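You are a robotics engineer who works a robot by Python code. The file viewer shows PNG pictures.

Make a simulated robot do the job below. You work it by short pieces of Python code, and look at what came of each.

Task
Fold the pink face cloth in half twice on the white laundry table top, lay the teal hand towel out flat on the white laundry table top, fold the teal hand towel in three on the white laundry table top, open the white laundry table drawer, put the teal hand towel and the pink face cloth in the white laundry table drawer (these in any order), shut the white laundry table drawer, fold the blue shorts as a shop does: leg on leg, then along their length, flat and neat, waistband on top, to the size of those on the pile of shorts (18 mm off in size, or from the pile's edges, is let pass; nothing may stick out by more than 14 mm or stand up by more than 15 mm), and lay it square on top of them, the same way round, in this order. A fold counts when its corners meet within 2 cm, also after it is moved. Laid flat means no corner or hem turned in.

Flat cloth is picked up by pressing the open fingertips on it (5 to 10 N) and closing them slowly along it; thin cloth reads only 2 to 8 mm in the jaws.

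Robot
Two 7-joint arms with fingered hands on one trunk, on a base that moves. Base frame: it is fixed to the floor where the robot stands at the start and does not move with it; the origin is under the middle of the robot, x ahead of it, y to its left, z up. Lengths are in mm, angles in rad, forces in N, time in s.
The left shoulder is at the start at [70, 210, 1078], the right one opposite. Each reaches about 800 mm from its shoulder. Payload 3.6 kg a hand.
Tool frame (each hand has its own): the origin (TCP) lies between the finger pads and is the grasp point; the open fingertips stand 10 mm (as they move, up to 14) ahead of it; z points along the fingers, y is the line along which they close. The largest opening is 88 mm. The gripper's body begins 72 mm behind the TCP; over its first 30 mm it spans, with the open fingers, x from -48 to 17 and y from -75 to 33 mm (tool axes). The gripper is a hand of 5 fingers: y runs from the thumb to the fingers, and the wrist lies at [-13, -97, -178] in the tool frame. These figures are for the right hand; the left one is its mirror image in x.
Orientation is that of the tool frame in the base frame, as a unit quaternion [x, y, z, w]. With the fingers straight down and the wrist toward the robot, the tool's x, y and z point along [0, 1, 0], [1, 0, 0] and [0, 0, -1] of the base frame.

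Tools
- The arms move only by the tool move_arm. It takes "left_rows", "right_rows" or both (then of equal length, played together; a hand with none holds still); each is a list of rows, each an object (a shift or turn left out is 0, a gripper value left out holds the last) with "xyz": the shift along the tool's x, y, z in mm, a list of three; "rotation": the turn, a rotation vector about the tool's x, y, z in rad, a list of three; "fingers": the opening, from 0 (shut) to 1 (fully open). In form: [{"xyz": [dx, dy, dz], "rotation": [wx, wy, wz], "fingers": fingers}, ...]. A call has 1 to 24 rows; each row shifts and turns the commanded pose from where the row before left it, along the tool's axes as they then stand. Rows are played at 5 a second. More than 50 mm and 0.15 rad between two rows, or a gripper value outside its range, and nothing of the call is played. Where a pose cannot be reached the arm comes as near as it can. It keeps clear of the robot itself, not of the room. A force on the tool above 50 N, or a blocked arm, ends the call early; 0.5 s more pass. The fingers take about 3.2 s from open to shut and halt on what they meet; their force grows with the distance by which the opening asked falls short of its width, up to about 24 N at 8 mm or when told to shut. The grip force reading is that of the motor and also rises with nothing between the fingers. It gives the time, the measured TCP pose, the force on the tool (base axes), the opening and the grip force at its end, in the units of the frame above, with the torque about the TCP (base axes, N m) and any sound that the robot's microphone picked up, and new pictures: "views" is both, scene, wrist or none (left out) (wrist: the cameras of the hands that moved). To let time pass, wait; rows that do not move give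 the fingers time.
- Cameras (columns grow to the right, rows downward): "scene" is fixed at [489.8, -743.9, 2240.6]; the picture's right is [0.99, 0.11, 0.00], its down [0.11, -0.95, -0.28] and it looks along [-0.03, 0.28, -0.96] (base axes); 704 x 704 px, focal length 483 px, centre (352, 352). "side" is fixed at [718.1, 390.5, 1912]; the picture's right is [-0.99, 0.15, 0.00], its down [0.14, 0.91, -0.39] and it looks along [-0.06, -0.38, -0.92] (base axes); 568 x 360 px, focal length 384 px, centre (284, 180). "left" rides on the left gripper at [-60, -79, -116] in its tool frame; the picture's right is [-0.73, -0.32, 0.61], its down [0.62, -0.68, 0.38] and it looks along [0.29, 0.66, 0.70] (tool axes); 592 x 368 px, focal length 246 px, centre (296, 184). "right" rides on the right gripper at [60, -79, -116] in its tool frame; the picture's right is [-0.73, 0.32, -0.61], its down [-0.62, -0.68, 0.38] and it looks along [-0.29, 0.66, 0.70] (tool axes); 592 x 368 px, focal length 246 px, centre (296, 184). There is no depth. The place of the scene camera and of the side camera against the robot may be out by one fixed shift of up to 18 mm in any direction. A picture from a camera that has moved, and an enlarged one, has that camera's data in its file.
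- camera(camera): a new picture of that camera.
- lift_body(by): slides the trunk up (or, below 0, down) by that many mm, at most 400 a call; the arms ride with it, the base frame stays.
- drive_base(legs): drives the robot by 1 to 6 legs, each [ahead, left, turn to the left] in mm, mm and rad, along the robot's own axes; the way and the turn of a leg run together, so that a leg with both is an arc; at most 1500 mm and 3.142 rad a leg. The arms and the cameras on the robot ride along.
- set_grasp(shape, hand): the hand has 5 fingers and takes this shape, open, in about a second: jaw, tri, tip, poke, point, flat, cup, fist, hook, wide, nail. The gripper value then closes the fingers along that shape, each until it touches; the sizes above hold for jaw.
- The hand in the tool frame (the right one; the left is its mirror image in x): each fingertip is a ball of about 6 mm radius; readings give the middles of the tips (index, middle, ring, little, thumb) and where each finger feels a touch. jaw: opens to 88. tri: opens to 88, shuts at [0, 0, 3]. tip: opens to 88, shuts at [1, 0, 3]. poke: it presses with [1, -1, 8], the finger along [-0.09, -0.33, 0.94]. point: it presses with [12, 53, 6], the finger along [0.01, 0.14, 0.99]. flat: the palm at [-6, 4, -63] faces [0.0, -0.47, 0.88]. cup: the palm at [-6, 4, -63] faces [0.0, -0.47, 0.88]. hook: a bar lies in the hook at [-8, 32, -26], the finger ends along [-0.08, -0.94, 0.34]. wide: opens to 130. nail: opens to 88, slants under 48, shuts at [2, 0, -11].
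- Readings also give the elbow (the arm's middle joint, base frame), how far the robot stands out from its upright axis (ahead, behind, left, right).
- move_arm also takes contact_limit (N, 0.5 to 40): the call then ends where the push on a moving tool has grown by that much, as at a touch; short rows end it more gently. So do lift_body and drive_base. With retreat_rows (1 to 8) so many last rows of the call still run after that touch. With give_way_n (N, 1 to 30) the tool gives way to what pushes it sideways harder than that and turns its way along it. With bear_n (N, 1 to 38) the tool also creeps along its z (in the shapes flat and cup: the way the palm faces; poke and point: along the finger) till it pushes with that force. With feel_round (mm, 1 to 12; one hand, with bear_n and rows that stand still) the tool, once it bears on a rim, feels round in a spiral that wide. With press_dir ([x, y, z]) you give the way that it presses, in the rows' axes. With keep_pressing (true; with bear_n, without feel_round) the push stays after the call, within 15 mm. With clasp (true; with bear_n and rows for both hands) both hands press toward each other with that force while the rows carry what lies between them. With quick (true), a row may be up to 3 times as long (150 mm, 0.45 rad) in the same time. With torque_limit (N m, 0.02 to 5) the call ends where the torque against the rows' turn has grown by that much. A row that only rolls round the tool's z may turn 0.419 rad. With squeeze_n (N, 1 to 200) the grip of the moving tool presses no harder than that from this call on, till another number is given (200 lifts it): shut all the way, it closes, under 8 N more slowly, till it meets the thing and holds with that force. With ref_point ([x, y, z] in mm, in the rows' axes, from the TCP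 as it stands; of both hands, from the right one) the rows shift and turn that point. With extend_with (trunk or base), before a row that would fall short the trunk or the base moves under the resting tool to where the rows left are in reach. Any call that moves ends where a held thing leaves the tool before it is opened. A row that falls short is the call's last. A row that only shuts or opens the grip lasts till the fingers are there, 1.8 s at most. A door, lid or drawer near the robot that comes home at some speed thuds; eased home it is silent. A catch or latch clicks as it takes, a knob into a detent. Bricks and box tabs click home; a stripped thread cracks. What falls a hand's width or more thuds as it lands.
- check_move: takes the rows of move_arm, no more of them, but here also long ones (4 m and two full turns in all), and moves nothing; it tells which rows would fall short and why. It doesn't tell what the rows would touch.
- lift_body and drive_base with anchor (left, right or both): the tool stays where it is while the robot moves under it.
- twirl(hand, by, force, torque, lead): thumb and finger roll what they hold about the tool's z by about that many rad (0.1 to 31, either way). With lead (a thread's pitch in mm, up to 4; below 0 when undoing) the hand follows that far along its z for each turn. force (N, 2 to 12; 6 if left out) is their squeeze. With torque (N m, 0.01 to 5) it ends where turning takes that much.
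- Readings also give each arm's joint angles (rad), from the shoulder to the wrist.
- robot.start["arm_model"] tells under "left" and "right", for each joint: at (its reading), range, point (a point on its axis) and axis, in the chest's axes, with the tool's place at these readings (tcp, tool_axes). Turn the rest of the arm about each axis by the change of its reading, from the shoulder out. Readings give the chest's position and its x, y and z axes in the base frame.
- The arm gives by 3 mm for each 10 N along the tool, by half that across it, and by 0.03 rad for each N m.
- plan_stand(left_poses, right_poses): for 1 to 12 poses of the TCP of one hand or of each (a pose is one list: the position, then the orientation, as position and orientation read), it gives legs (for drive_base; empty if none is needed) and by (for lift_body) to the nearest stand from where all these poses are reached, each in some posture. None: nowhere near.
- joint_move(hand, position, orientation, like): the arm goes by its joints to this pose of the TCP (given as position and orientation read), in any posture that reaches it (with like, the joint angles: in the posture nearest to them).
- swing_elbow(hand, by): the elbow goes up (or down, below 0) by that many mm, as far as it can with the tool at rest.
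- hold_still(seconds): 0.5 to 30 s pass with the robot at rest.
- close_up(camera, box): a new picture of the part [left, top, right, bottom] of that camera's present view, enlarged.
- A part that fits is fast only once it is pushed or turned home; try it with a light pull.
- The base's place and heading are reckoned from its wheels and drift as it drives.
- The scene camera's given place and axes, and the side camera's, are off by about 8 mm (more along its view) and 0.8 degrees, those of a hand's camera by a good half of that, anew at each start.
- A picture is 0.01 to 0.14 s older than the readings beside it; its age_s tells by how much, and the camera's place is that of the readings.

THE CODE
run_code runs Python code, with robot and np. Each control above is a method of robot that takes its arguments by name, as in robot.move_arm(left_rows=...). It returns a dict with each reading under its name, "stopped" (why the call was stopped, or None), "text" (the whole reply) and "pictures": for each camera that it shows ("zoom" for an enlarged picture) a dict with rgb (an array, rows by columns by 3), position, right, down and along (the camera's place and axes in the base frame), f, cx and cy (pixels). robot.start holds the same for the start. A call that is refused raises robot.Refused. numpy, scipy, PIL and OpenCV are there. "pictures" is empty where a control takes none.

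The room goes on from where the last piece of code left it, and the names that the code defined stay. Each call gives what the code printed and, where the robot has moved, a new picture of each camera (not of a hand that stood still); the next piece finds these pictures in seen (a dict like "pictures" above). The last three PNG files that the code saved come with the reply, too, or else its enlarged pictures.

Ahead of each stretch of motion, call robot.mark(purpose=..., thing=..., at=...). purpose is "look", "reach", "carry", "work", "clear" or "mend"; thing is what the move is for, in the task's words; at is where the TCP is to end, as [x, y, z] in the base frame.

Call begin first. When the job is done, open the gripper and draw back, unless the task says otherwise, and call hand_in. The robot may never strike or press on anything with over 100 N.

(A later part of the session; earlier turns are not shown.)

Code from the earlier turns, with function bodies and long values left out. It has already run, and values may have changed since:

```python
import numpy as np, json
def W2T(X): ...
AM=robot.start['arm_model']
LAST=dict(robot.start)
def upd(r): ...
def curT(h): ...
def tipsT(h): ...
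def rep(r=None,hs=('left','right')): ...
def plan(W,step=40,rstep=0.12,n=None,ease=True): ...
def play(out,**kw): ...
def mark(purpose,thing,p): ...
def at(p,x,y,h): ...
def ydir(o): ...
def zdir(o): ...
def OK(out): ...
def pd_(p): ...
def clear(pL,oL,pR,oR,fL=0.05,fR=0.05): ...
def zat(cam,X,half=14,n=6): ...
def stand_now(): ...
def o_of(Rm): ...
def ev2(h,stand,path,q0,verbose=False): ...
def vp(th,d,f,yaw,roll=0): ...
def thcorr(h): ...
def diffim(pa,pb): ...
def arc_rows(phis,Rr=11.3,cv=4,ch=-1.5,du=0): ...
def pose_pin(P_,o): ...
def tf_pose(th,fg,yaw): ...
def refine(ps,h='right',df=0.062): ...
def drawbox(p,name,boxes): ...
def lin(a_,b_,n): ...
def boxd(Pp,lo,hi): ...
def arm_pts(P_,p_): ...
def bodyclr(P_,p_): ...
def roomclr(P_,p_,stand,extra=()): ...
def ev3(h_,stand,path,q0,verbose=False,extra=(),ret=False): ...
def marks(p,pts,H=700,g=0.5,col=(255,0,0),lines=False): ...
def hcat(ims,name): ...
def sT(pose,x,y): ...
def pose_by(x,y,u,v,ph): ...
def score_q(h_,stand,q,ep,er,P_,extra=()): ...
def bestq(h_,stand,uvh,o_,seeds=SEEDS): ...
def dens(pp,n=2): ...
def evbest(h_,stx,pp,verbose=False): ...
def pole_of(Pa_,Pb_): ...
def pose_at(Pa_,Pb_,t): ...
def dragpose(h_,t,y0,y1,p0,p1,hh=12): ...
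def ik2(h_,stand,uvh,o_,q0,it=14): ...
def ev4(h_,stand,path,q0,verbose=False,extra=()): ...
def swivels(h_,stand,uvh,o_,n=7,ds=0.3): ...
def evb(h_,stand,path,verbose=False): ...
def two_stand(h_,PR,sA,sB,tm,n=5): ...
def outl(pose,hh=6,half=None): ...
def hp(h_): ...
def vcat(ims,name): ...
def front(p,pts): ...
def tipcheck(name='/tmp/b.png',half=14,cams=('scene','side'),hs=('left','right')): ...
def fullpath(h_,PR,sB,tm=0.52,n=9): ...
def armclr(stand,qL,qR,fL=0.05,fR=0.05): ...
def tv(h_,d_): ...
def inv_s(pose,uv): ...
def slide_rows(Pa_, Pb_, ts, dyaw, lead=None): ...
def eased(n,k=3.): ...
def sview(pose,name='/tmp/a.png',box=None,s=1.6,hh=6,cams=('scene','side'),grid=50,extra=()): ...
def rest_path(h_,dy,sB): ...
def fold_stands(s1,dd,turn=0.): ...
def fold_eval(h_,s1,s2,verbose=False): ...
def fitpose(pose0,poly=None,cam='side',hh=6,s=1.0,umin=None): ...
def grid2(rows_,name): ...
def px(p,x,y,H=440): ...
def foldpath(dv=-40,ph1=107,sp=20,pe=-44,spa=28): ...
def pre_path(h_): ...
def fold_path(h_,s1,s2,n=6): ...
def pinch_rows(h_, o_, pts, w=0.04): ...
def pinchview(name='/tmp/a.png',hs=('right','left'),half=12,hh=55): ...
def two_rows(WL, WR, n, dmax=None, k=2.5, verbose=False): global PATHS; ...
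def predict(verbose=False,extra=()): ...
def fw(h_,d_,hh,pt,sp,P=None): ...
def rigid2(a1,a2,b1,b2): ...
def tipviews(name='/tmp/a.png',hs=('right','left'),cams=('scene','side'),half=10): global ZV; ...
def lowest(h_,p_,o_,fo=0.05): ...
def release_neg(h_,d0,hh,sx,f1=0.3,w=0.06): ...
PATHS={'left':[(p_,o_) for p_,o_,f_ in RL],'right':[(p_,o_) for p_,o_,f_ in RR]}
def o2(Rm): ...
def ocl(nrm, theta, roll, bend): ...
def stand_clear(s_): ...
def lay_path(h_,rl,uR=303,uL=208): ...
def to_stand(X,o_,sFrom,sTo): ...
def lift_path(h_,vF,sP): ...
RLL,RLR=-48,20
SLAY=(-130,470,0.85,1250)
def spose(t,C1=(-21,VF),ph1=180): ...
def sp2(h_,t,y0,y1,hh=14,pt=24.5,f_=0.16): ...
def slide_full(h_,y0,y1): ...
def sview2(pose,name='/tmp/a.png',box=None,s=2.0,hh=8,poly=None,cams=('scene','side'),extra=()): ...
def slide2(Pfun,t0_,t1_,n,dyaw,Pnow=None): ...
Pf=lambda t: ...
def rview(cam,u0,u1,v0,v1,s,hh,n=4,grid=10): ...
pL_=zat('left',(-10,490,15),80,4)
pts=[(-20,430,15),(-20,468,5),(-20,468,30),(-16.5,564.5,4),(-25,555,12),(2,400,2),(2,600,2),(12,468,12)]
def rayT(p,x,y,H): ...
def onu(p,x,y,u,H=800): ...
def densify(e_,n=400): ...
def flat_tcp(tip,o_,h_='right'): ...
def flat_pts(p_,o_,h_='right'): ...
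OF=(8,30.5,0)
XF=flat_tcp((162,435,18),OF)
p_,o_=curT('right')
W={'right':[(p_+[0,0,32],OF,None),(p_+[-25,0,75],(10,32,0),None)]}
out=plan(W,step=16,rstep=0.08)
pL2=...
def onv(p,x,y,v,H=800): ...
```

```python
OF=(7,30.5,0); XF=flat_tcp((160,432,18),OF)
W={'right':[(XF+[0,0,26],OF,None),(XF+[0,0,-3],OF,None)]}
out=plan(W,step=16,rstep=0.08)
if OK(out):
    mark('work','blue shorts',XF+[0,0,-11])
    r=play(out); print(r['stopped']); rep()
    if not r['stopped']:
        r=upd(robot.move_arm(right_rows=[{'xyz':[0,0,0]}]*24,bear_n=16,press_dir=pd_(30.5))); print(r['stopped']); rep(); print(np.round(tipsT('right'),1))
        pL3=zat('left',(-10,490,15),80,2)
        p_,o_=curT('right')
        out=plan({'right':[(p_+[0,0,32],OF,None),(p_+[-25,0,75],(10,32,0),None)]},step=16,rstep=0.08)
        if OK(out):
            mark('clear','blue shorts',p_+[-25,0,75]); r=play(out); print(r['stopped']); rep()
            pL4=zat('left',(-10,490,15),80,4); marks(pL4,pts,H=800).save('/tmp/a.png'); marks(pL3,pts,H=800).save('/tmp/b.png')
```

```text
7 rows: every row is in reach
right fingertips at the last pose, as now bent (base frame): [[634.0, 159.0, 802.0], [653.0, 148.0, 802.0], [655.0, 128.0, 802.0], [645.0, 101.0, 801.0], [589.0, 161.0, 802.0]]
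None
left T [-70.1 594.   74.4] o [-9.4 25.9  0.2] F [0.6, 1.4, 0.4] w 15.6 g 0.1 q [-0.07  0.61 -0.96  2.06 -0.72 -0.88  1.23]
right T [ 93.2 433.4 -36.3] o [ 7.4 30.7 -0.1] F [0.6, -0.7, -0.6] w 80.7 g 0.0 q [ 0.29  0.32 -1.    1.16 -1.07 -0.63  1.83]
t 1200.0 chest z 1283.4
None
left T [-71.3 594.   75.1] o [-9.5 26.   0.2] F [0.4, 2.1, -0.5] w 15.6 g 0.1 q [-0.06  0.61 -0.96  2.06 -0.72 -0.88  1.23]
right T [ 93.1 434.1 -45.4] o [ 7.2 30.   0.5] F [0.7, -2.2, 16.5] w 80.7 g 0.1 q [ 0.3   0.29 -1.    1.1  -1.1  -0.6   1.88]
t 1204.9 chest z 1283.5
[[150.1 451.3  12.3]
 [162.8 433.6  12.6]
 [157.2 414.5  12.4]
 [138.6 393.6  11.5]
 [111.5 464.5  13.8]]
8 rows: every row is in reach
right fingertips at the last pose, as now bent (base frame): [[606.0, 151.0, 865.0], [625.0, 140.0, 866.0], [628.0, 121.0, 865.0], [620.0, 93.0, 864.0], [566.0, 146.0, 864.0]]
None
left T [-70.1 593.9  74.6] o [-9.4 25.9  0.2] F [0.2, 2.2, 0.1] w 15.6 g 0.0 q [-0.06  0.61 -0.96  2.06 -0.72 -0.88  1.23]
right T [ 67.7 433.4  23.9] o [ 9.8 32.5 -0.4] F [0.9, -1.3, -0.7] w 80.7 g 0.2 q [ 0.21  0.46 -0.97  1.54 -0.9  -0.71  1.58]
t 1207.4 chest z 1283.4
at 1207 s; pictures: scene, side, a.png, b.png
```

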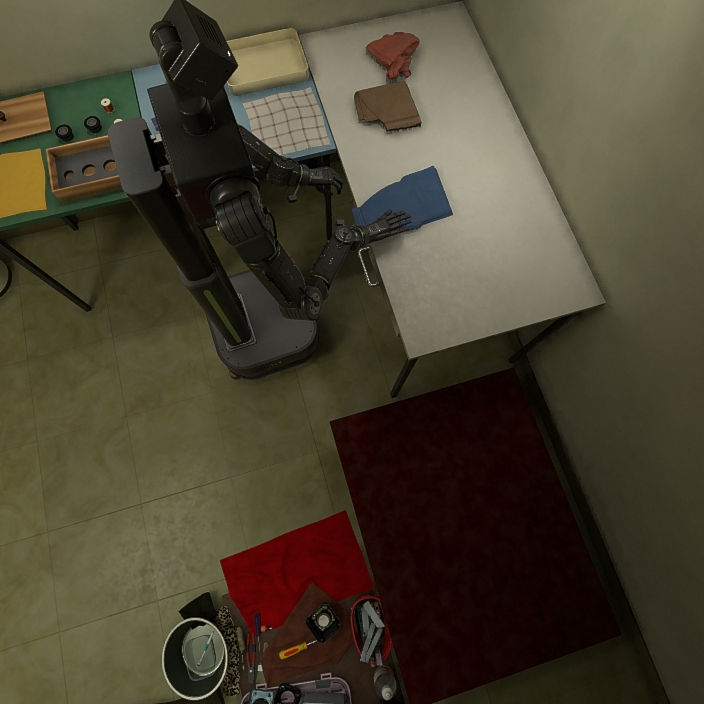

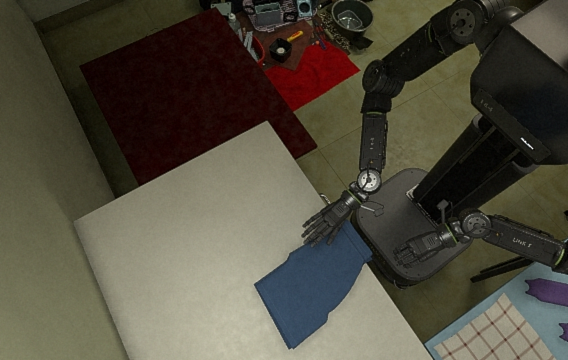

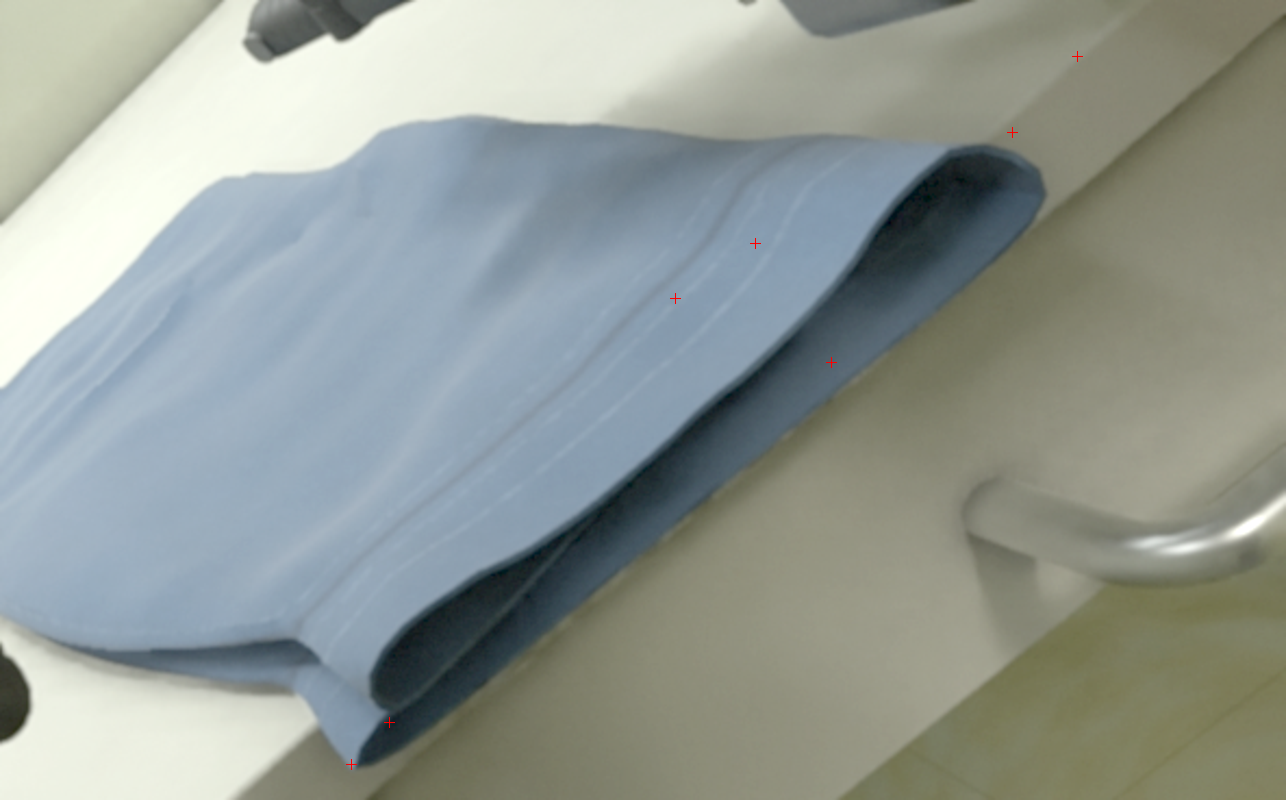

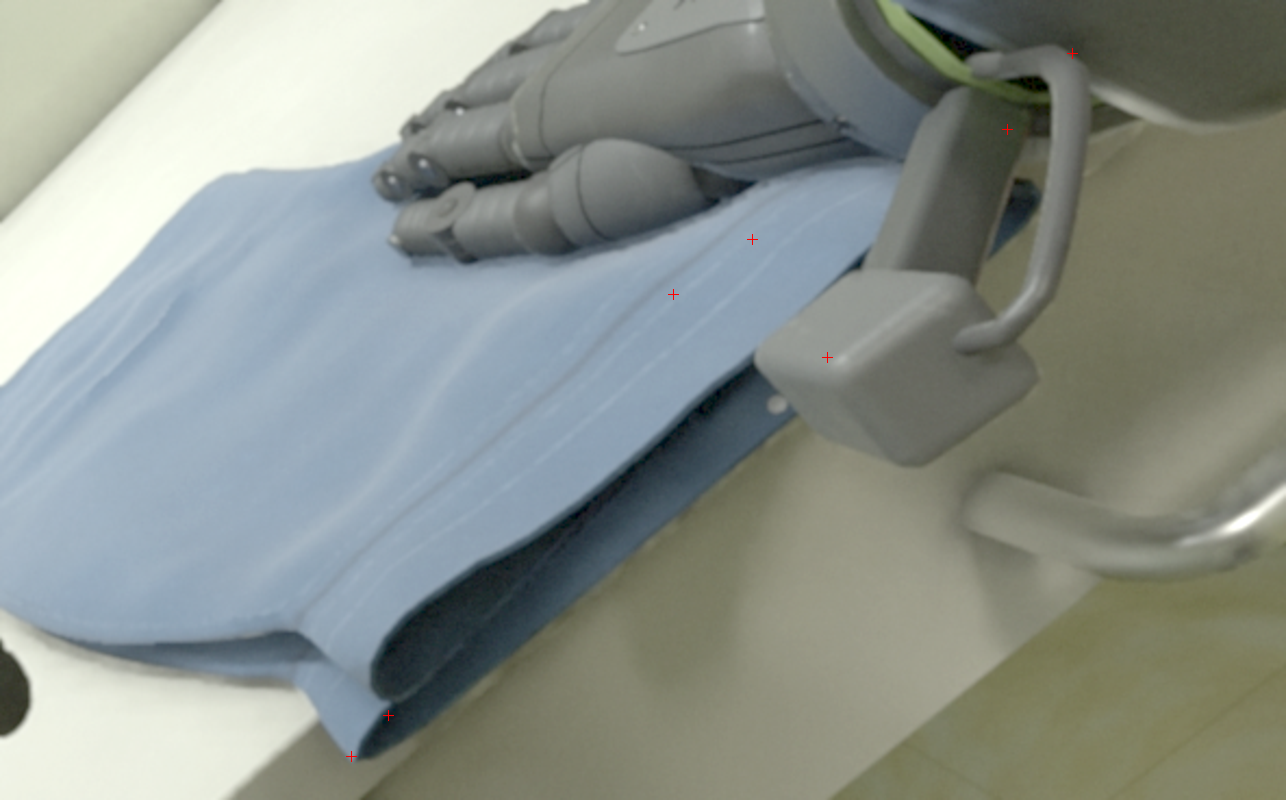

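```python
OPR=tuple(np.round(ocl(0,89,RLR,35),1)); OPL=tuple(np.round(ocl(0,89,RLL,35),1)); print(OPR,OPL)
FR=np.array([3,444.5,14.]); FL=np.array([1.5,528,17.5])
f0=0.5
def fing_tcp(F_,o_,f_): return np.array(F_,float)-(6+43.5*f_)*ydir(o_)-2.5*zdir(o_)
def thumb_of(X_,o_,f_): return np.array(X_)-(7+43*f_)*ydir(o_)+2.5*zdir(o_)
for nm,F_,o_,w_ in (('R',FR,OPR,0.05),('L',FL,OPL,0.1)):
    print(nm,'open tcp',fing_tcp(F_,o_,f0).round(1),'thumb',thumb_of(fing_tcp(F_,o_,f0),o_,f0).round(1),'shut tcp',fing_tcp(F_,o_,w_).round(1),'thumb',thumb_of(fing_tcp(F_,o_,w_),o_,w_).round(1))
PRE_R=fing_tcp(FR+[-48,-4,48],OPR,f0); PRE_L=fing_tcp(FL+[-34,6,40],OPL,f0)
pR,oR=curT('right'); pL,oL=curT('left')
out=two_rows([((pL+PRE_L)/2+[-6,0,0],(-29,40,0)),(PRE_L,OPL)],[((pR+PRE_R)/2+[0,0,12],(14,41,0)),(PRE_R,OPR)],11)
for i,r_ in enumerate(out['left_rows']): r_['fingers']=float(min(f0,0.16+0.05*(i+1)))
res=predict(); print(OK(out)); print(PRE_R,PRE_L)
print('clear',clear(PRE_L,OPL,PRE_R,OPR,f0,1.0),clear(fing_tcp(FL,OPL,f0),OPL,fing_tcp(FR,OPR,f0),OPR,f0,f0),clear(fing_tcp(FL,OPL,.1),OPL,fing_tcp(FR,OPR,.05),OPR,.1,.05))
print('thumb when wide open',thumb_of(PRE_R,OPR,1.0).round(0))
for p_,o_ in PATHS['right']: print(flat_pts(p_,o_)[[1,4,6]].round(0).tolist())
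for h_,F_,o_,w_ in (('right',FR,OPR,.05),('left',FL,OPL,.1)):
    ev4(h_,stand_now(),[(fing_tcp(F_,o_,f0),o_),(fing_tcp(F_,o_,w_),o_)]+lift_path(h_,424,stand_now())[2:],res[h_][-1],True)
```

```text
(np.float64(19.5), np.float64(54.1), np.float64(0.6)) (np.float64(-47.0), np.float64(54.3), np.float64(-1.3))
R open tcp [-14.2 438.4  -7. ] thumb [-28.1 433.5 -31.6] shut tcp [ -3.4 442.2   8.8] thumb [ -6.6 441.1  -0. ]
L open tcp [-10.9 541.3  -3.6] thumb [-20.9 552.  -28.2] shut tcp [ -4.  533.9  10.6] thumb [ -7.1 537.2  -0.1]
max step [np.float64(8.0), np.float64(14.5)] max turn [np.float64(0.091), np.float64(0.058)] spacing [211.7 147.8 114.3]
left score 0.14 [ 0.48  0.65 -1.62  1.42 -2.13 -0.78  2.86]
right score 0.48 [-0.04  0.61 -1.13  1.62 -1.81 -0.93  2.26]
arm clearance 82
11 rows: every row is in reach
left fingertips at the last pose, as now bent (base frame): [[423.0, 165.0, 824.0], [430.0, 177.0, 825.0], [434.0, 191.0, 827.0], [433.0, 206.0, 834.0], [411.0, 176.0, 804.0]]
right fingertips at the last pose, as now bent (base frame): [[460.0, 90.0, 898.0], [479.0, 82.0, 902.0], [486.0, 64.0, 899.0], [485.0, 37.0, 889.0], [418.0, 84.0, 883.0]]
True
[-62.247 434.392  40.987] [-44.928 547.328  36.424]
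clear (67.5, 0, 0) (59.0, 0, 0) (59.1, 0, 0)
thumb when wide open [-88. 425.  -1.]
[[127.0, 436.0, 81.0], [73.0, 474.0, 86.0], [-75.0, 470.0, 81.0]]
[[115.0, 437.0, 87.0], [61.0, 474.0, 91.0], [-88.0, 469.0, 83.0]]
[[100.0, 437.0, 94.0], [45.0, 474.0, 97.0], [-103.0, 466.0, 85.0]]
[[84.0, 438.0, 101.0], [29.0, 473.0, 102.0], [-118.0, 464.0, 85.0]]
[[69.0, 439.0, 105.0], [13.0, 473.0, 105.0], [-134.0, 461.0, 83.0]]
[[52.0, 439.0, 108.0], [-4.0, 472.0, 106.0], [-150.0, 458.0, 78.0]]
[[36.0, 439.0, 110.0], [-21.0, 472.0, 106.0], [-165.0, 455.0, 72.0]]
[[18.0, 440.0, 112.0], [-39.0, 471.0, 106.0], [-181.0, 451.0, 65.0]]
[[0.0, 440.0, 114.0], [-57.0, 469.0, 105.0], [-196.0, 447.0, 57.0]]
[[-14.0, 440.0, 114.0], [-72.0, 468.0, 104.0], [-209.0, 444.0, 49.0]]
[[-22.0, 439.0, 114.0], [-80.0, 468.0, 103.0], [-215.0, 443.0, 45.0]]
r [-14. 438.  -7.] [20. 54.  1.] s 0.48 err 0 body 95 room 112 [ 0.1   0.47 -1.17  1.27 -1.88 -0.94  2.48] el [ 107. -326. -283.]
r [ -3. 442.   9.] [20. 54.  1.] s 0.52 err 0 body 97 room 104 [ 0.1   0.49 -1.14  1.34 -1.84 -0.89  2.42] el [ 109. -331. -281.]
r [ -5 441 100] [ 9. 34. 14.] s 0.53 err 0 body 124 room 170 [ 0.03  0.67 -0.92  1.98 -0.81 -0.69  1.59] el [  92. -384. -253.]
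r [ 10 441 220] [ 4.  9. 19.] s 0.17 err 0 body 138 room 299 [ 0.49  0.78 -0.91  2.3   0.29 -1.24  1.27] el [ 195. -410. -198.]
r [ 35 441 330] [ 7.  5. 20.] s 0.07 err 0 body 153 room 371 [ 0.99  0.84 -0.99  2.29  0.77 -1.34  1.31] el [ 262. -424. -108.]
r [ 78. 442. 385.] [25. -0. 20.] s 0.20 err 0 body 154 room 416 [ 1.28  0.81 -1.06  1.94  1.3  -1.22  0.81] el [ 291. -416.  -51.]
r [120. 444. 385.] [45. -0. 20.] s 0.21 err 0 body 144 room 420 [ 1.36  0.69 -1.12  1.56  1.64 -1.2   0.19] el [ 317. -387.  -41.]
l [-11. 541.  -4.] [-47.  54.  -1.] s 0.01 err 0 body 92 room 62 [ 0.6   0.46 -1.83  1.08 -2.04 -0.95  2.99] el [ 224.  320. -241.]
l [ -4. 534.  11.] [-47.  54.  -1.] s 0.07 err 0 body 95 room 62 [ 0.67  0.46 -1.91  1.14 -1.93 -0.95  2.93] el [ 239.  322. -229.]
l [ -5 536 100] [-21.  38. -33.] s 0.09 err 0 body 133 room 128 [ 0.8   0.73 -1.79  1.69 -1.53 -0.55  2.92] el [ 241.  393. -176.]
l [ 10 536 220] [ -9.  12. -46.] s 0.44 err 0 body 153 room 255 [ 1.33  0.84 -1.97  2.07 -0.28 -0.42  2.48] el [284. 419. -63.]
l [ 35 536 330] [ -6.  -6. -48.] s 0.22 err 0 body 138 room 377 [ 2.05  0.67 -2.35  2.07  0.56 -0.19  2.45] el [302. 383.  99.]
l [ 44. 524. 385.] [  6. -16. -51.] s 0.15 err 0 body 120 room 435 [ 2.29  0.54 -2.41  2.08  0.97 -0.22  2.53] el [287. 352. 163.]
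l [ 54. 512. 385.] [ 26. -16. -51.] s 0.20 err 0 body 130 room 436 [ 2.02  0.6  -2.04  2.17  0.85 -0.83  2.8 ] el [314. 360. 107.]
at 1207 s; pictures: scene, side
```

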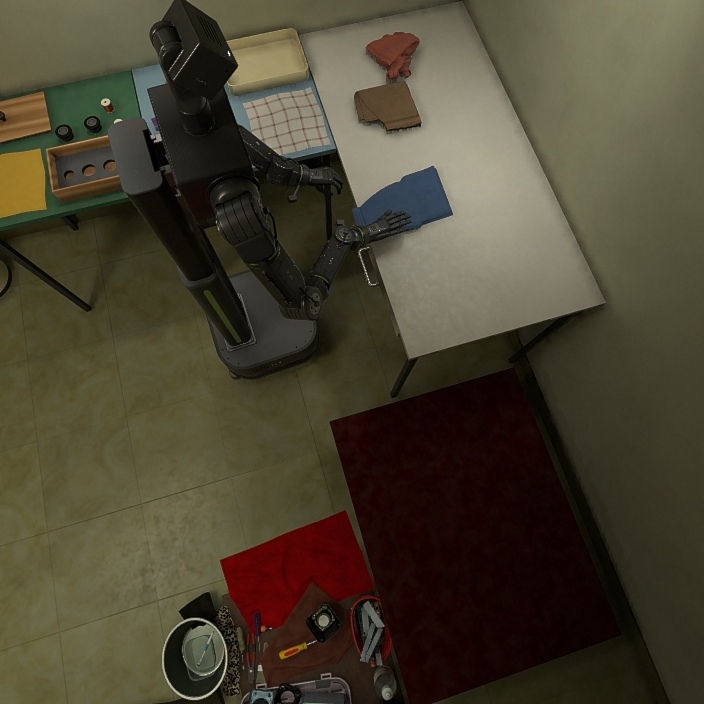

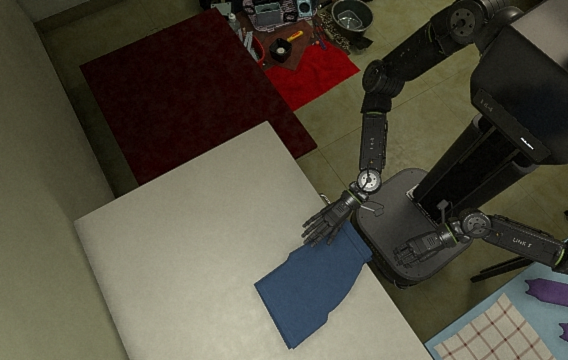

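```python
print(np.round(AM['left']['range'],2).tolist()); print(np.round(AM['right']['range'],2).tolist())
sN=np.array(stand_now())
def chain(h_,rl,cz,cz2,verbose=False,sl=None):
    global RLL,RLR
    old=(RLL,RLR)
    if h_=='left': RLL=rl
    else: RLR=rl
    sl=SLAY if sl is None else sl
    o_=tuple(ocl(0,89,rl,35)); F_=FL if h_=='left' else FR; st_=(*sN[:3],cz)
    pre=fing_tcp(F_+([-34,6,40] if h_=='left' else [-48,-4,48]),o_,f0)
    p1=dens([curT(h_),(pre,o_),(fing_tcp(F_,o_,0.4),o_),(fing_tcp(F_,o_,0.08),o_)],5)
    s1,q1=ev4(h_,st_,p1,LAST[h_+'_joint angles'],verbose)
    p2=dens([p1[-1]]+lift_path(h_,424,st_)[2:],4); s2,q2=ev4(h_,st_,p2,q1[-1],verbose)
    p3=dens(lay_path(h_,rl),3); s3,q3=ev4(h_,(*sl[:3],cz2),p3,q2[-1],verbose)
    RLL,RLR=old
    return np.round([s1,s2,s3],2),q1[-1].round(2),q2[-1].round(2),q3[-1].round(2)
for cz in (1283,1250):
    for rl in (-48,-43,-38):
        print('left',cz,rl,*chain('left',rl,cz,cz))
    for rl in (20,12):
        print('right',cz,rl,*chain('right',rl,cz,cz))
```

```text
[[-1.15, 2.97], [-0.4, 2.57], [-2.57, 2.57], [0.03, 2.51], [-2.86, 2.86], [-1.41, 1.41], [-3.0, 3.0]]
[[-1.15, 2.97], [-0.4, 2.57], [-2.57, 2.57], [0.03, 2.51], [-2.86, 2.86], [-1.41, 1.41], [-3.0, 3.0]]
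left 1283 -48 [0.07 0.06 0.12] [ 0.81  0.4  -2.2   1.15 -1.68 -1.09  2.89] [ 2.02  0.6  -2.03  2.17  0.85 -0.83  2.79] [ 0.38  0.21 -1.46  1.34 -1.25 -1.19  1.96]
left 1283 -43 [0.14 0.2  0.02] [ 0.64  0.47 -1.88  1.19 -1.81 -0.96  2.8 ] [ 2.17  0.51 -2.16  2.13  1.02 -0.75  2.76] [ 0.29  0.14 -1.33  1.3  -1.33 -1.19  1.92]
left 1283 -38 [0.19 0.23 0.02] [ 0.42  0.48 -1.51  1.23 -2.01 -0.8   2.76] [ 1.7   0.61 -1.61  2.08  1.08 -1.19  2.39] [ 0.21  0.06 -1.2   1.25 -1.42 -1.19  1.89]
right 1283 20 [0.49 0.12 0.15] [ 0.09  0.48 -1.13  1.34 -1.86 -0.89  2.43] [ 1.38  0.7  -1.16  1.56  1.66 -1.18  0.19] [ 0.33  0.34 -0.4   0.91  2.27 -1.02 -2.03]
right 1283 12 [ 0.4  -0.43  0.35] [ 0.06  0.41 -1.09  1.34 -1.77 -0.97  2.3 ] [ 1.59  0.74 -1.44  1.63  1.66 -1.05  0.23] [ 0.23  0.35 -0.38  1.07  2.32 -0.83 -2.05]
left 1250 -48 [0.13 0.09 0.07] [ 0.79  0.53 -2.01  1.34 -1.78 -0.94  2.81] [ 2.18  0.57 -2.1   2.16  0.98 -0.76  2.78] [ 0.38  0.26 -1.42  1.49 -1.21 -1.18  1.84]
left 1250 -43 [0.19 0.25 0.  ] [ 0.52  0.57 -1.6   1.38 -1.96 -0.76  2.76] [ 2.02  0.61 -1.88  2.11  1.13 -0.94  2.55] [ 0.28  0.18 -1.29  1.46 -1.29 -1.18  1.79]
left 1250 -38 [ 0.23  0.22 -0.2 ] [ 0.27  0.53 -1.24  1.41 -2.15 -0.61  2.74] [ 1.8   0.6  -1.6   2.06  1.18 -1.2   2.37] [ 0.19  0.1  -1.17  1.41 -1.38 -1.18  1.75]
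right 1250 20 [0.54 0.08 0.24] [ 0.05  0.54 -1.07  1.52 -1.79 -0.82  2.3 ] [ 1.51  0.71 -1.23  1.54  1.75 -1.18  0.2 ] [ 0.3   0.42 -0.45  1.11  2.3  -0.91 -1.93]
right 1250 12 [ 0.43 -0.93  0.36] [ 0.02  0.47 -1.05  1.51 -1.69 -0.92  2.17] [ 1.71  0.73 -1.5   1.61  1.75 -1.06  0.23] [ 0.2   0.42 -0.42  1.24  2.31 -0.73 -1.94]
at 1207 s; pictures: none, as the robot has not moved
```

```python
RLL=-46
print(chain('left',RLL,1283,1283))
OPL=tuple(np.round(ocl(0,89,RLL,35),1)); f0=0.45
PRE_R=fing_tcp(FR+[-48,-4,48],OPR,f0); PRE_L=fing_tcp(FL+[-36,4,36],OPL,f0)
pR,oR=curT('right'); pL,oL=curT('left')
out=two_rows([((pL+PRE_L)/2+[-6,0,0],(-28,40,0)),(PRE_L,OPL)],[((pR+PRE_R)/2+[0,0,12],(14,41,0)),(PRE_R,OPR)],11)
for i,r_ in enumerate(out['left_rows']): r_['fingers']=float(min(f0,0.16+0.05*(i+1)))
res=predict()
if OK(out):
    mark('reach','blue shorts',PRE_R)
    r=play(out); print(r['stopped'])
    if not r['stopped']:
        r=upd(robot.set_grasp(shape='jaw',hand='right')); rep(); print(np.round(tipsT('right'),1)); print(np.round(tipsT('left'),1))
        tipviews('/tmp/a.png',half=12)
```

```text
(array([0.1 , 0.15, 0.08]), array([ 0.75,  0.43, -2.08,  1.17, -1.73, -1.04,  2.85]), array([ 2.07,  0.57, -2.08,  2.15,  0.91, -0.8 ,  2.78]), array([ 0.35,  0.19, -1.41,  1.33, -1.28, -1.19,  1.94]))
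max step [np.float64(8.3), np.float64(14.5)] max turn [np.float64(0.088), np.float64(0.058)] spacing [211.6 146.4 110.5]
left score 0.17 [ 0.4   0.63 -1.52  1.42 -2.15 -0.75  2.83]
right score 0.48 [-0.04  0.61 -1.13  1.62 -1.8  -0.93  2.26]
arm clearance 78
11 rows: every row is in reach
left fingertips at the last pose, as now bent (base frame): [[423.0, 162.0, 822.0], [429.0, 174.0, 823.0], [433.0, 188.0, 825.0], [431.0, 203.0, 832.0], [410.0, 172.0, 802.0]]
right fingertips at the last pose, as now bent (base frame): [[461.0, 91.0, 900.0], [480.0, 83.0, 904.0], [487.0, 65.0, 901.0], [486.0, 38.0, 891.0], [419.0, 85.0, 885.0]]
None
left T [-46.9 544.1  34.4] o [-45.1  54.2  -1. ] F [0.3, 1.5, 0.4] w 39.0 g 0.0 q [ 0.33  0.63 -1.4   1.42 -2.26 -0.69  2.88]
right T [-60.5 434.4  42.8] o [20.  54.   0.3] F [1.0, -0.9, -1.4] w 83.7 g 0.0 q [-0.03  0.61 -1.14  1.62 -1.79 -0.93  2.26]
t 1211.3 chest z 1283.4
[[-33.6 449.6  81.1]
 [-25.4 438.   85.3]
 [-23.6 423.7  89.7]
 [-33.7 403.2  93.4]
 [-84.8 434.7   6.2]]
[[-38.3 528.1  52.7]
 [-29.1 537.7  53.1]
 [-19.1 549.3  56. ]
 [-15.4 563.2  61.4]
 [-55.7 553.6  11.8]]
right scene [[333.0, 132.0], [373.0, 153.0], [173.0, 353.0]] w 500
right side [[316.0, 314.0], [221.0, 265.0], [451.0, 210.0]] w 788
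left scene [[293.0, 242.0], [314.0, 206.0], [212.0, 261.0]] w 500
left side [[315.0, 168.0], [303.0, 262.0], [462.0, 329.0]] w 788
at 1211 s; pictures: scene, right, left, side, a.png
```

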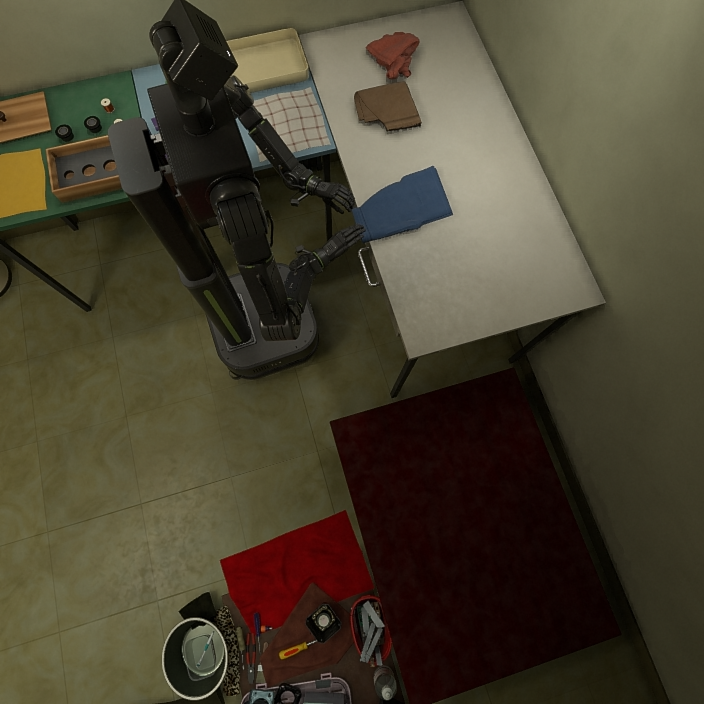

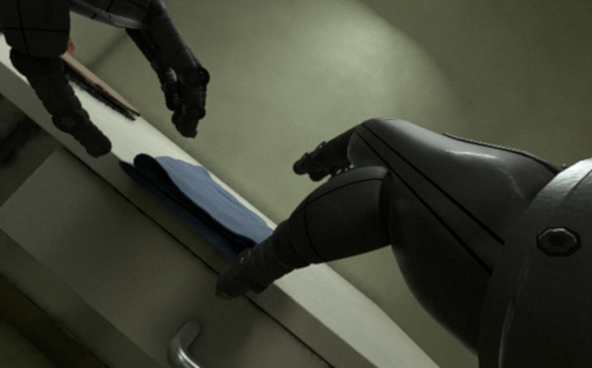

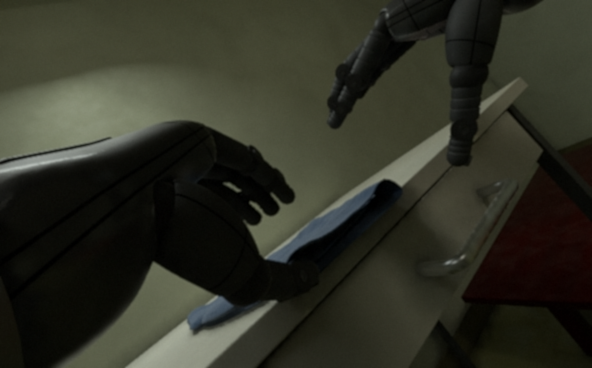

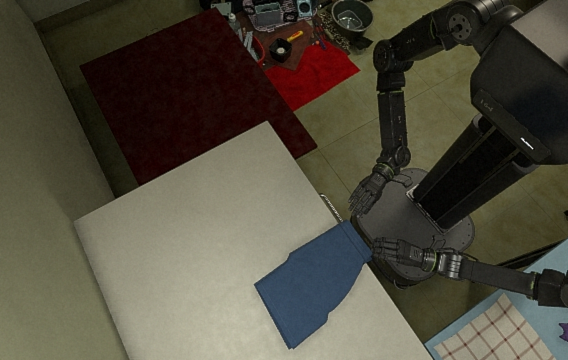

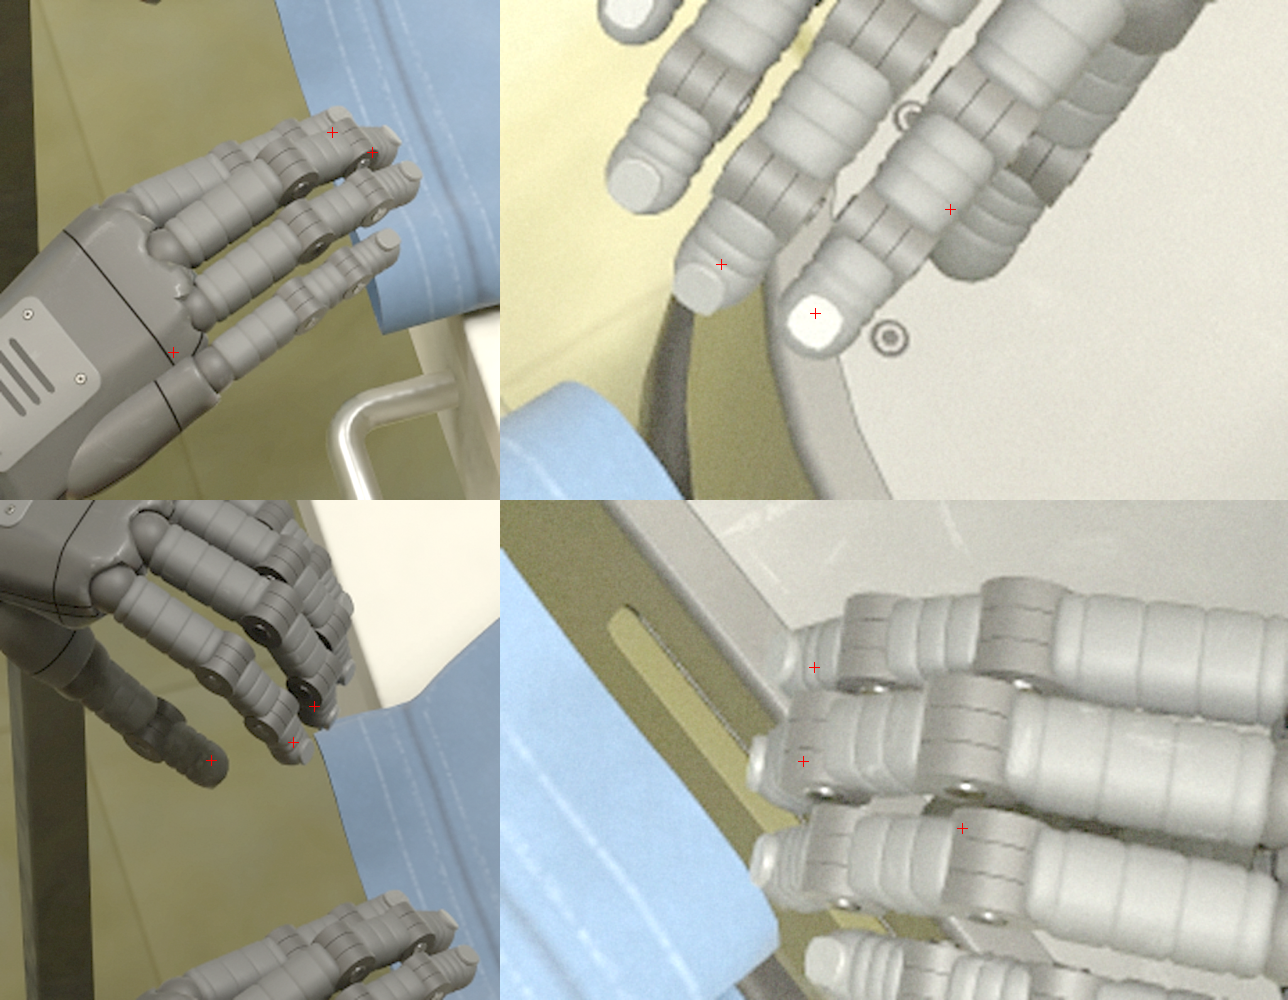

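```python
pR_=zat('right',(-15,500,12),62,5); pL_=zat('left',(-15,480,12),62,5)
pts=[(2,420,2),(2,500,2),(2,570,2),(-20,441,2),(-20,537,2),(-24,441,24),(-24,537,22)]
def mk(p,pts,H=800): return marks(p,pts,H=H,g=0.42)
mk(pR_,pts).save('/tmp/a.png'); mk(pL_,pts).save('/tmp/b.png')
print(W2T(np.array(pR_['position'])).round(0),W2T(np.array(pL_['position'])).round(0))
```

```text
[-207.  438.   50.] [-179.  595.   38.]
at 1211 s; pictures: a.png, b.png
```

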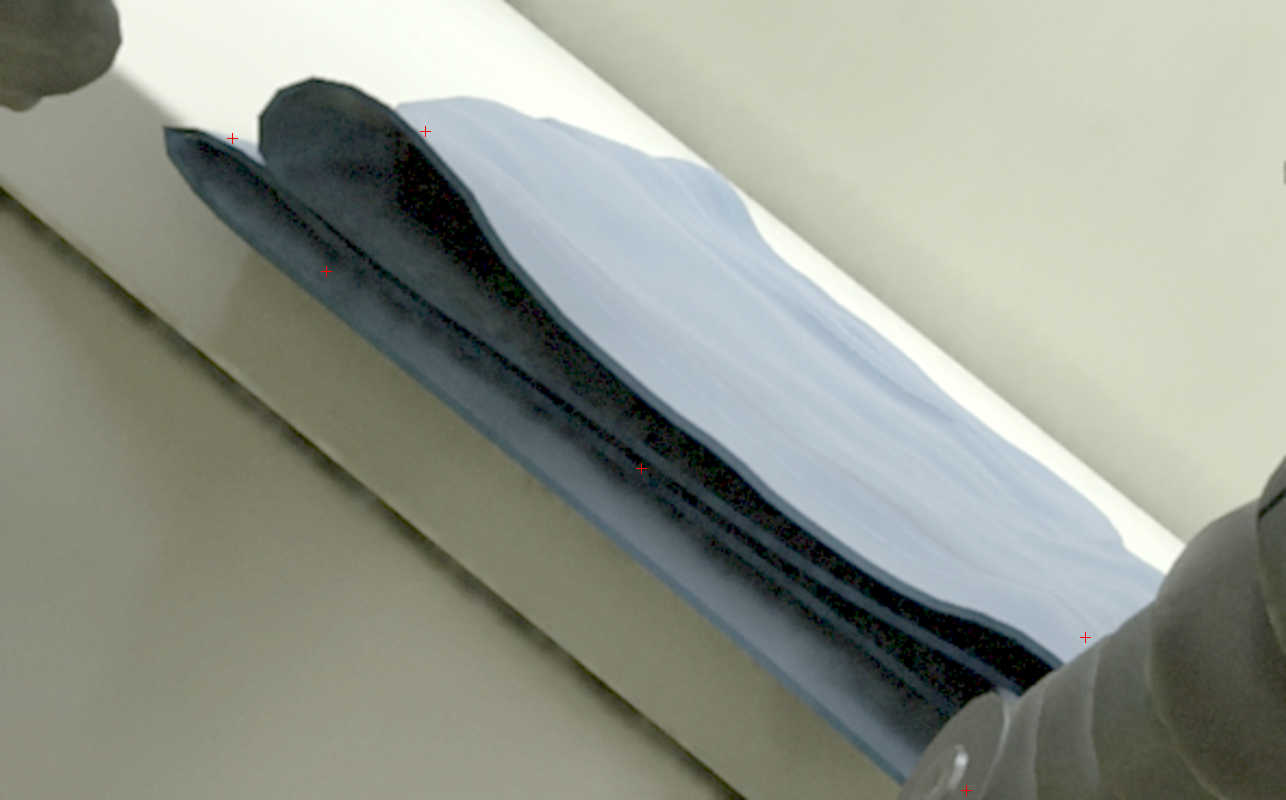

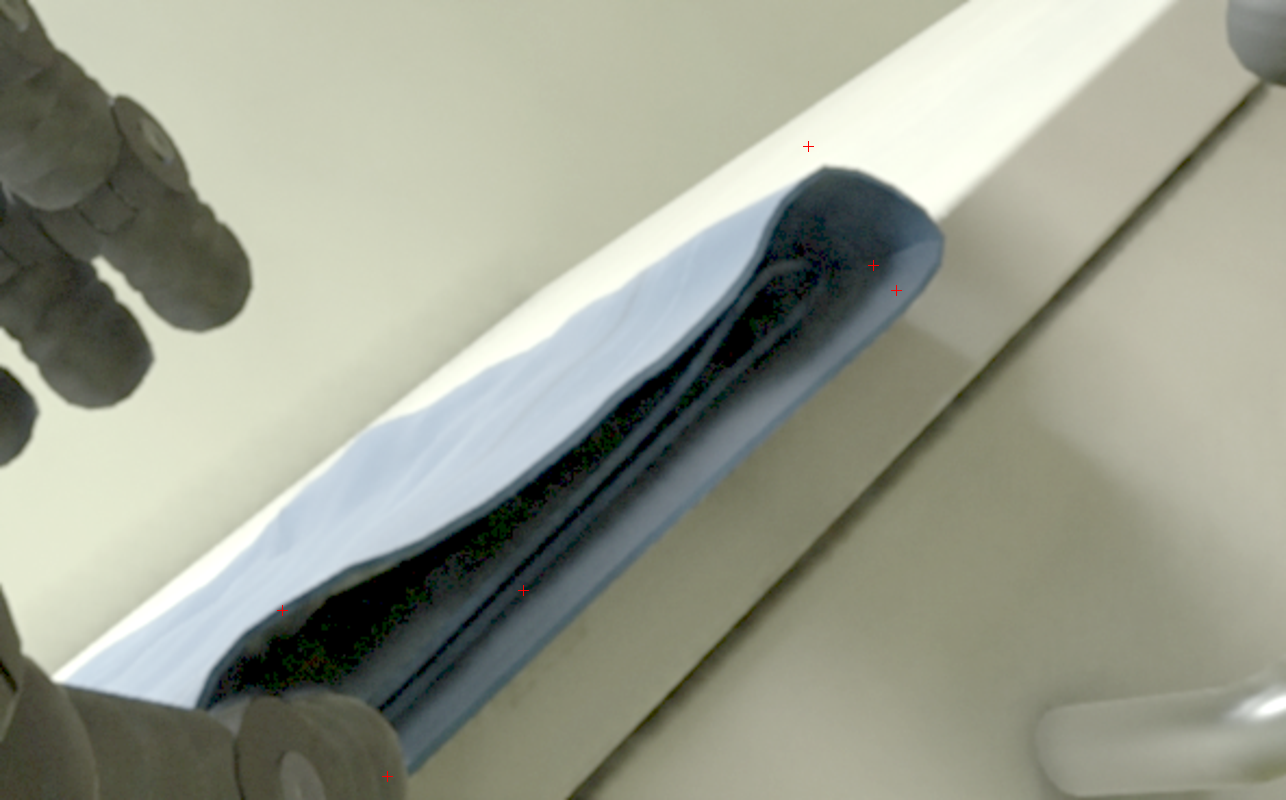

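```python
print('upper edge L'); 
for x,y in [(200,705),(250,632),(350,570),(500,495),(640,378),(760,255),(826,168),(900,195),(943,240)]: print(onu(pL_,x,y,-24).round(1))
print('lower edge L')
for x,y in [(410,772),(550,635),(700,497),(850,358),(930,285)]: print(onu(pL_,x,y,-20).round(1))
print('upper edge R')
for x,y in [(262,150),(270,100),(315,79),(400,112),(470,195),(560,315),(740,470),(920,595),(1050,660)]: print(onu(pR_,x,y,-24).round(1))
print('lower edge R')
for x,y in [(165,128),(190,185),(300,285),(500,445),(700,605),(900,778)]: print(onu(pR_,x,y,-20).round(1))
print('inner lower edge, L at h 5 and 7')
for x,y in [(395,735),(520,605),(650,450),(780,330),(820,275)]: print(at(*px(pL_,x,y,800),5),at(*px(pL_,x,y,800),7))
print('inner lower edge, R')
for x,y in [(330,245),(560,425),(760,565),(940,715)]: print(at(*px(pR_,x,y,800),5),at(*px(pR_,x,y,800),7))
```

```text
upper edge L
[-24.  549.6  20.2]
[-24.  541.1  22.5]
[-24.  528.4  20.7]
[-24.  508.9  16.4]
[-24.  484.6  15.9]
[-24.  458.8  17.6]
[-24.  441.   20.4]
[-24.  433.8  11.6]
[-24.  432.9   3.6]
lower edge L
[-20.  534.8   0.8]
[-20.  512.3   1. ]
[-20.  485.5   0.5]
[-20.  454.4   0. ]
[-20.  435.8  -0.4]
upper edge R
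[-24. 550.   9.]
[-24.  553.3  13.9]
[-24.  551.   18.9]
[-24.  540.8  22. ]
[-24.  528.1  19.6]
[-24.  511.   15.5]
[-24.  483.5  14.6]
[-24.  458.7  16.3]
[-24.  442.6  19.6]
lower edge R
[-20.  563.    3.1]
[-20.  556.1  -0.1]
[-20.  538.3  -1.1]
[-20.  508.   -0.9]
[-20.  478.1  -0.7]
[-20.  447.8  -1.6]
inner lower edge, L at h 5 and 7
[-22.1 534.5   5. ] [-31.5 538.1   7. ]
[-17.4 511.7   5. ] [-27.1 516.7   7. ]
[ -2.2 474.9   5. ] [-12.8 482.1   7. ]
[ -1.8 445.    5. ] [-12.4 454.    7. ]
[  8.8 423.2   5. ] [ -2.4 433.5   7. ]
inner lower edge, R
[-21.9 537.7   5. ] [-30.1 533.3   7. ]
[-19.7 504.2   5. ] [-28.1 501.3   7. ]
[-11.5 477.4   5. ] [-20.2 475.6   7. ]
[-13.3 449.1   5. ] [-22.  448.6   7. ]
at 1211 s; pictures: none, as the robot has not moved
```

```python
FR=np.array([3,443.5,15.]); FL=np.array([1.5,528.5,18.])
WL=[(fing_tcp(F_,OPL,f0),OPL) for F_ in (FL+[-16,-1.5,20],FL+[-6,-2.5,10],FL)]
WR=[(fing_tcp(F_,OPR,f0),OPR) for F_ in (FR+[-16,-1,26],FR+[-1,0,14],FR)]
out=two_rows(WL,WR,13)
for i,r_ in enumerate(out['right_rows']): r_['fingers']=float(max(f0,1-0.065*(i+1)))
for (pl_,_),(pr_,_),r_ in zip(PATHS['left'],PATHS['right'],out['right_rows']):
    f_=r_['fingers']; print('L fing',(pl_+(6+43.5*f0)*ydir(OPL)+2.5*zdir(OPL)).round(0),'th',thumb_of(pl_,OPL,f0).round(0),'R fing',(pr_+(6+43.5*f_)*ydir(OPR)+2.5*zdir(OPR)).round(0),'th',thumb_of(pr_,OPR,f_).round(0))
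res=predict(); print(OK(out))
```

```text
max step [np.float64(5.0), np.float64(7.0)] max turn [np.float64(0.001), np.float64(0.001)] spacing [110.1 102.1 102.7]
L fing [-34. 532.  53.] th [-55. 553.  11.] R fing [-31. 444.  78.] th [-83. 426.   2.]
L fing [-31. 531.  51.] th [-52. 552.   9.] R fing [-28. 444.  73.] th [-77. 427.   1.]
L fing [-27. 530.  49.] th [-49. 551.   6.] R fing [-24. 444.  67.] th [-70. 428.   0.]
L fing [-24. 529.  46.] th [-45. 550.   4.] R fing [-21. 444.  62.] th [-63. 429.  -1.]
L fing [-21. 528.  43.] th [-42. 550.   1.] R fing [-17. 444.  56.] th [-57. 430.  -2.]
L fing [-17. 527.  41.] th [-39. 549.  -2.] R fing [-14. 444.  50.] th [-50. 431.  -3.]
L fing [-14. 527.  38.] th [-36. 548.  -5.] R fing [-10. 443.  44.] th [-43. 432.  -5.]
L fing [-11. 526.  35.] th [-32. 548.  -8.] R fing [ -6. 443.  38.] th [-36. 433.  -6.]
L fing [ -7. 526.  31.] th [-29. 548. -11.] R fing [ -1. 443.  33.] th [-29. 433.  -9.]
L fing [ -4. 526.  28.] th [-26. 547. -14.] R fing [  2. 444.  29.] th [-27. 433. -13.]
L fing [ -2. 527.  24.] th [-23. 548. -18.] R fing [  3. 444.  23.] th [-26. 433. -19.]
L fing [  1. 528.  20.] th [-21. 549. -22.] R fing [  3. 444.  18.] th [-26. 433. -24.]
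L fing [  1. 528.  18.] th [-20. 550. -24.] R fing [  3. 444.  15.] th [-26. 433. -27.]
left score 0.12 [ 0.71  0.42 -2.07  1.11 -1.77 -1.06  2.89]
right score 0.48 [ 0.1   0.48 -1.18  1.29 -1.86 -0.94  2.47]
arm clearance 69
13 rows: every row is in reach
left fingertips at the last pose, as now bent (base frame): [[465.0, 170.0, 797.0], [471.0, 182.0, 798.0], [475.0, 196.0, 799.0], [473.0, 211.0, 806.0], [439.0, 186.0, 756.0]]
right fingertips at the last pose, as now bent (base frame): [[507.0, 109.0, 814.0], [520.0, 101.0, 819.0], [527.0, 89.0, 823.0], [525.0, 66.0, 827.0], [465.0, 76.0, 738.0]]
True
at 1211 s; pictures: scene, side
```

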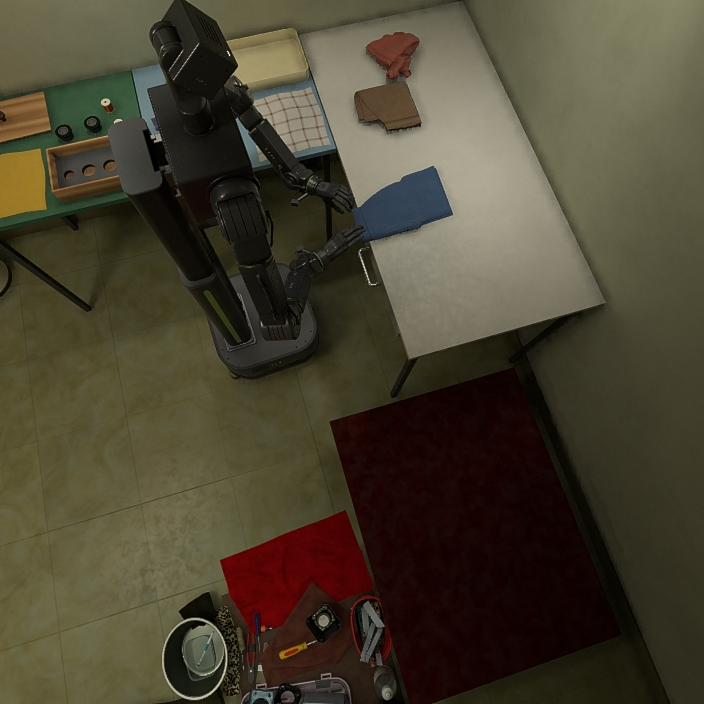

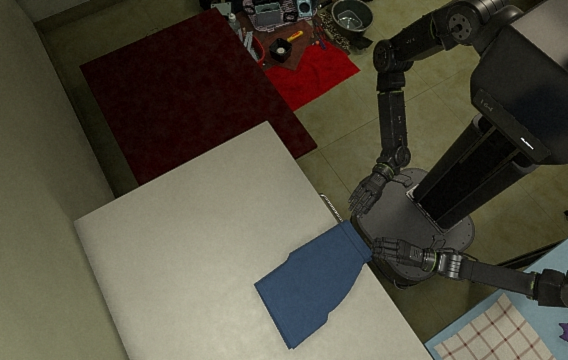

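```python
for i,r_ in enumerate(out['right_rows']): r_['fingers']=float(max(f0,1-0.05*(i+1)))
if OK(out):
    mark('reach','blue shorts',WR[-1][0])
    r=play(out,squeeze_n=5.5); print(r['stopped']); rep(); print(np.round(tipsT('right'),1)); print(np.round(tipsT('left'),1))
    pR_=zat('right',(-15,500,8),75,3); pL_=zat('left',(-15,500,8),90,3)
    mk(pR_,[]).save('/tmp/a.png'); mk(pL_,[]).save('/tmp/b.png')
    sview2((311,422,180),'/tmp/c.png',box=(-50,340,400,670),s=2.5,hh=8)
```

```text
13 rows: every row is in reach
left fingertips at the last pose, as now bent (base frame): [[465.0, 170.0, 797.0], [471.0, 182.0, 798.0], [475.0, 196.0, 799.0], [473.0, 211.0, 806.0], [439.0, 186.0, 756.0]]
right fingertips at the last pose, as now bent (base frame): [[507.0, 109.0, 814.0], [520.0, 101.0, 819.0], [527.0, 89.0, 823.0], [525.0, 66.0, 827.0], [465.0, 76.0, 738.0]]
None
left T [-10.4 540.6  -1.9] o [-45.   54.3  -1.2] F [0.7, 2.1, 1.0] w 39.0 g 0.1 q [ 0.48  0.48 -1.59  1.1  -2.2  -0.85  3.  ]
right T [-13.3 437.7  -4.1] o [19.1 54.3  0.8] F [0.3, -1.3, -0.8] w 39.0 g 0.1 q [ 0.11  0.48 -1.18  1.29 -1.86 -0.94  2.47]
t 1214.4 chest z 1283.3
[[  0.8 448.5  14.2]
 [  6.5 434.8  15.9]
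 [  9.7 421.3  17.9]
 [  6.8 406.6  24.2]
 [-26.  433.3 -26.6]]
[[ -1.8 524.7  16.4]
 [  7.4 534.2  16.8]
 [ 17.4 545.9  19.7]
 [ 21.1 559.8  25.1]
 [-19.2 550.1 -24.5]]
at 1214 s; pictures: scene, right, left, side, a.png, b.png, c.png
```

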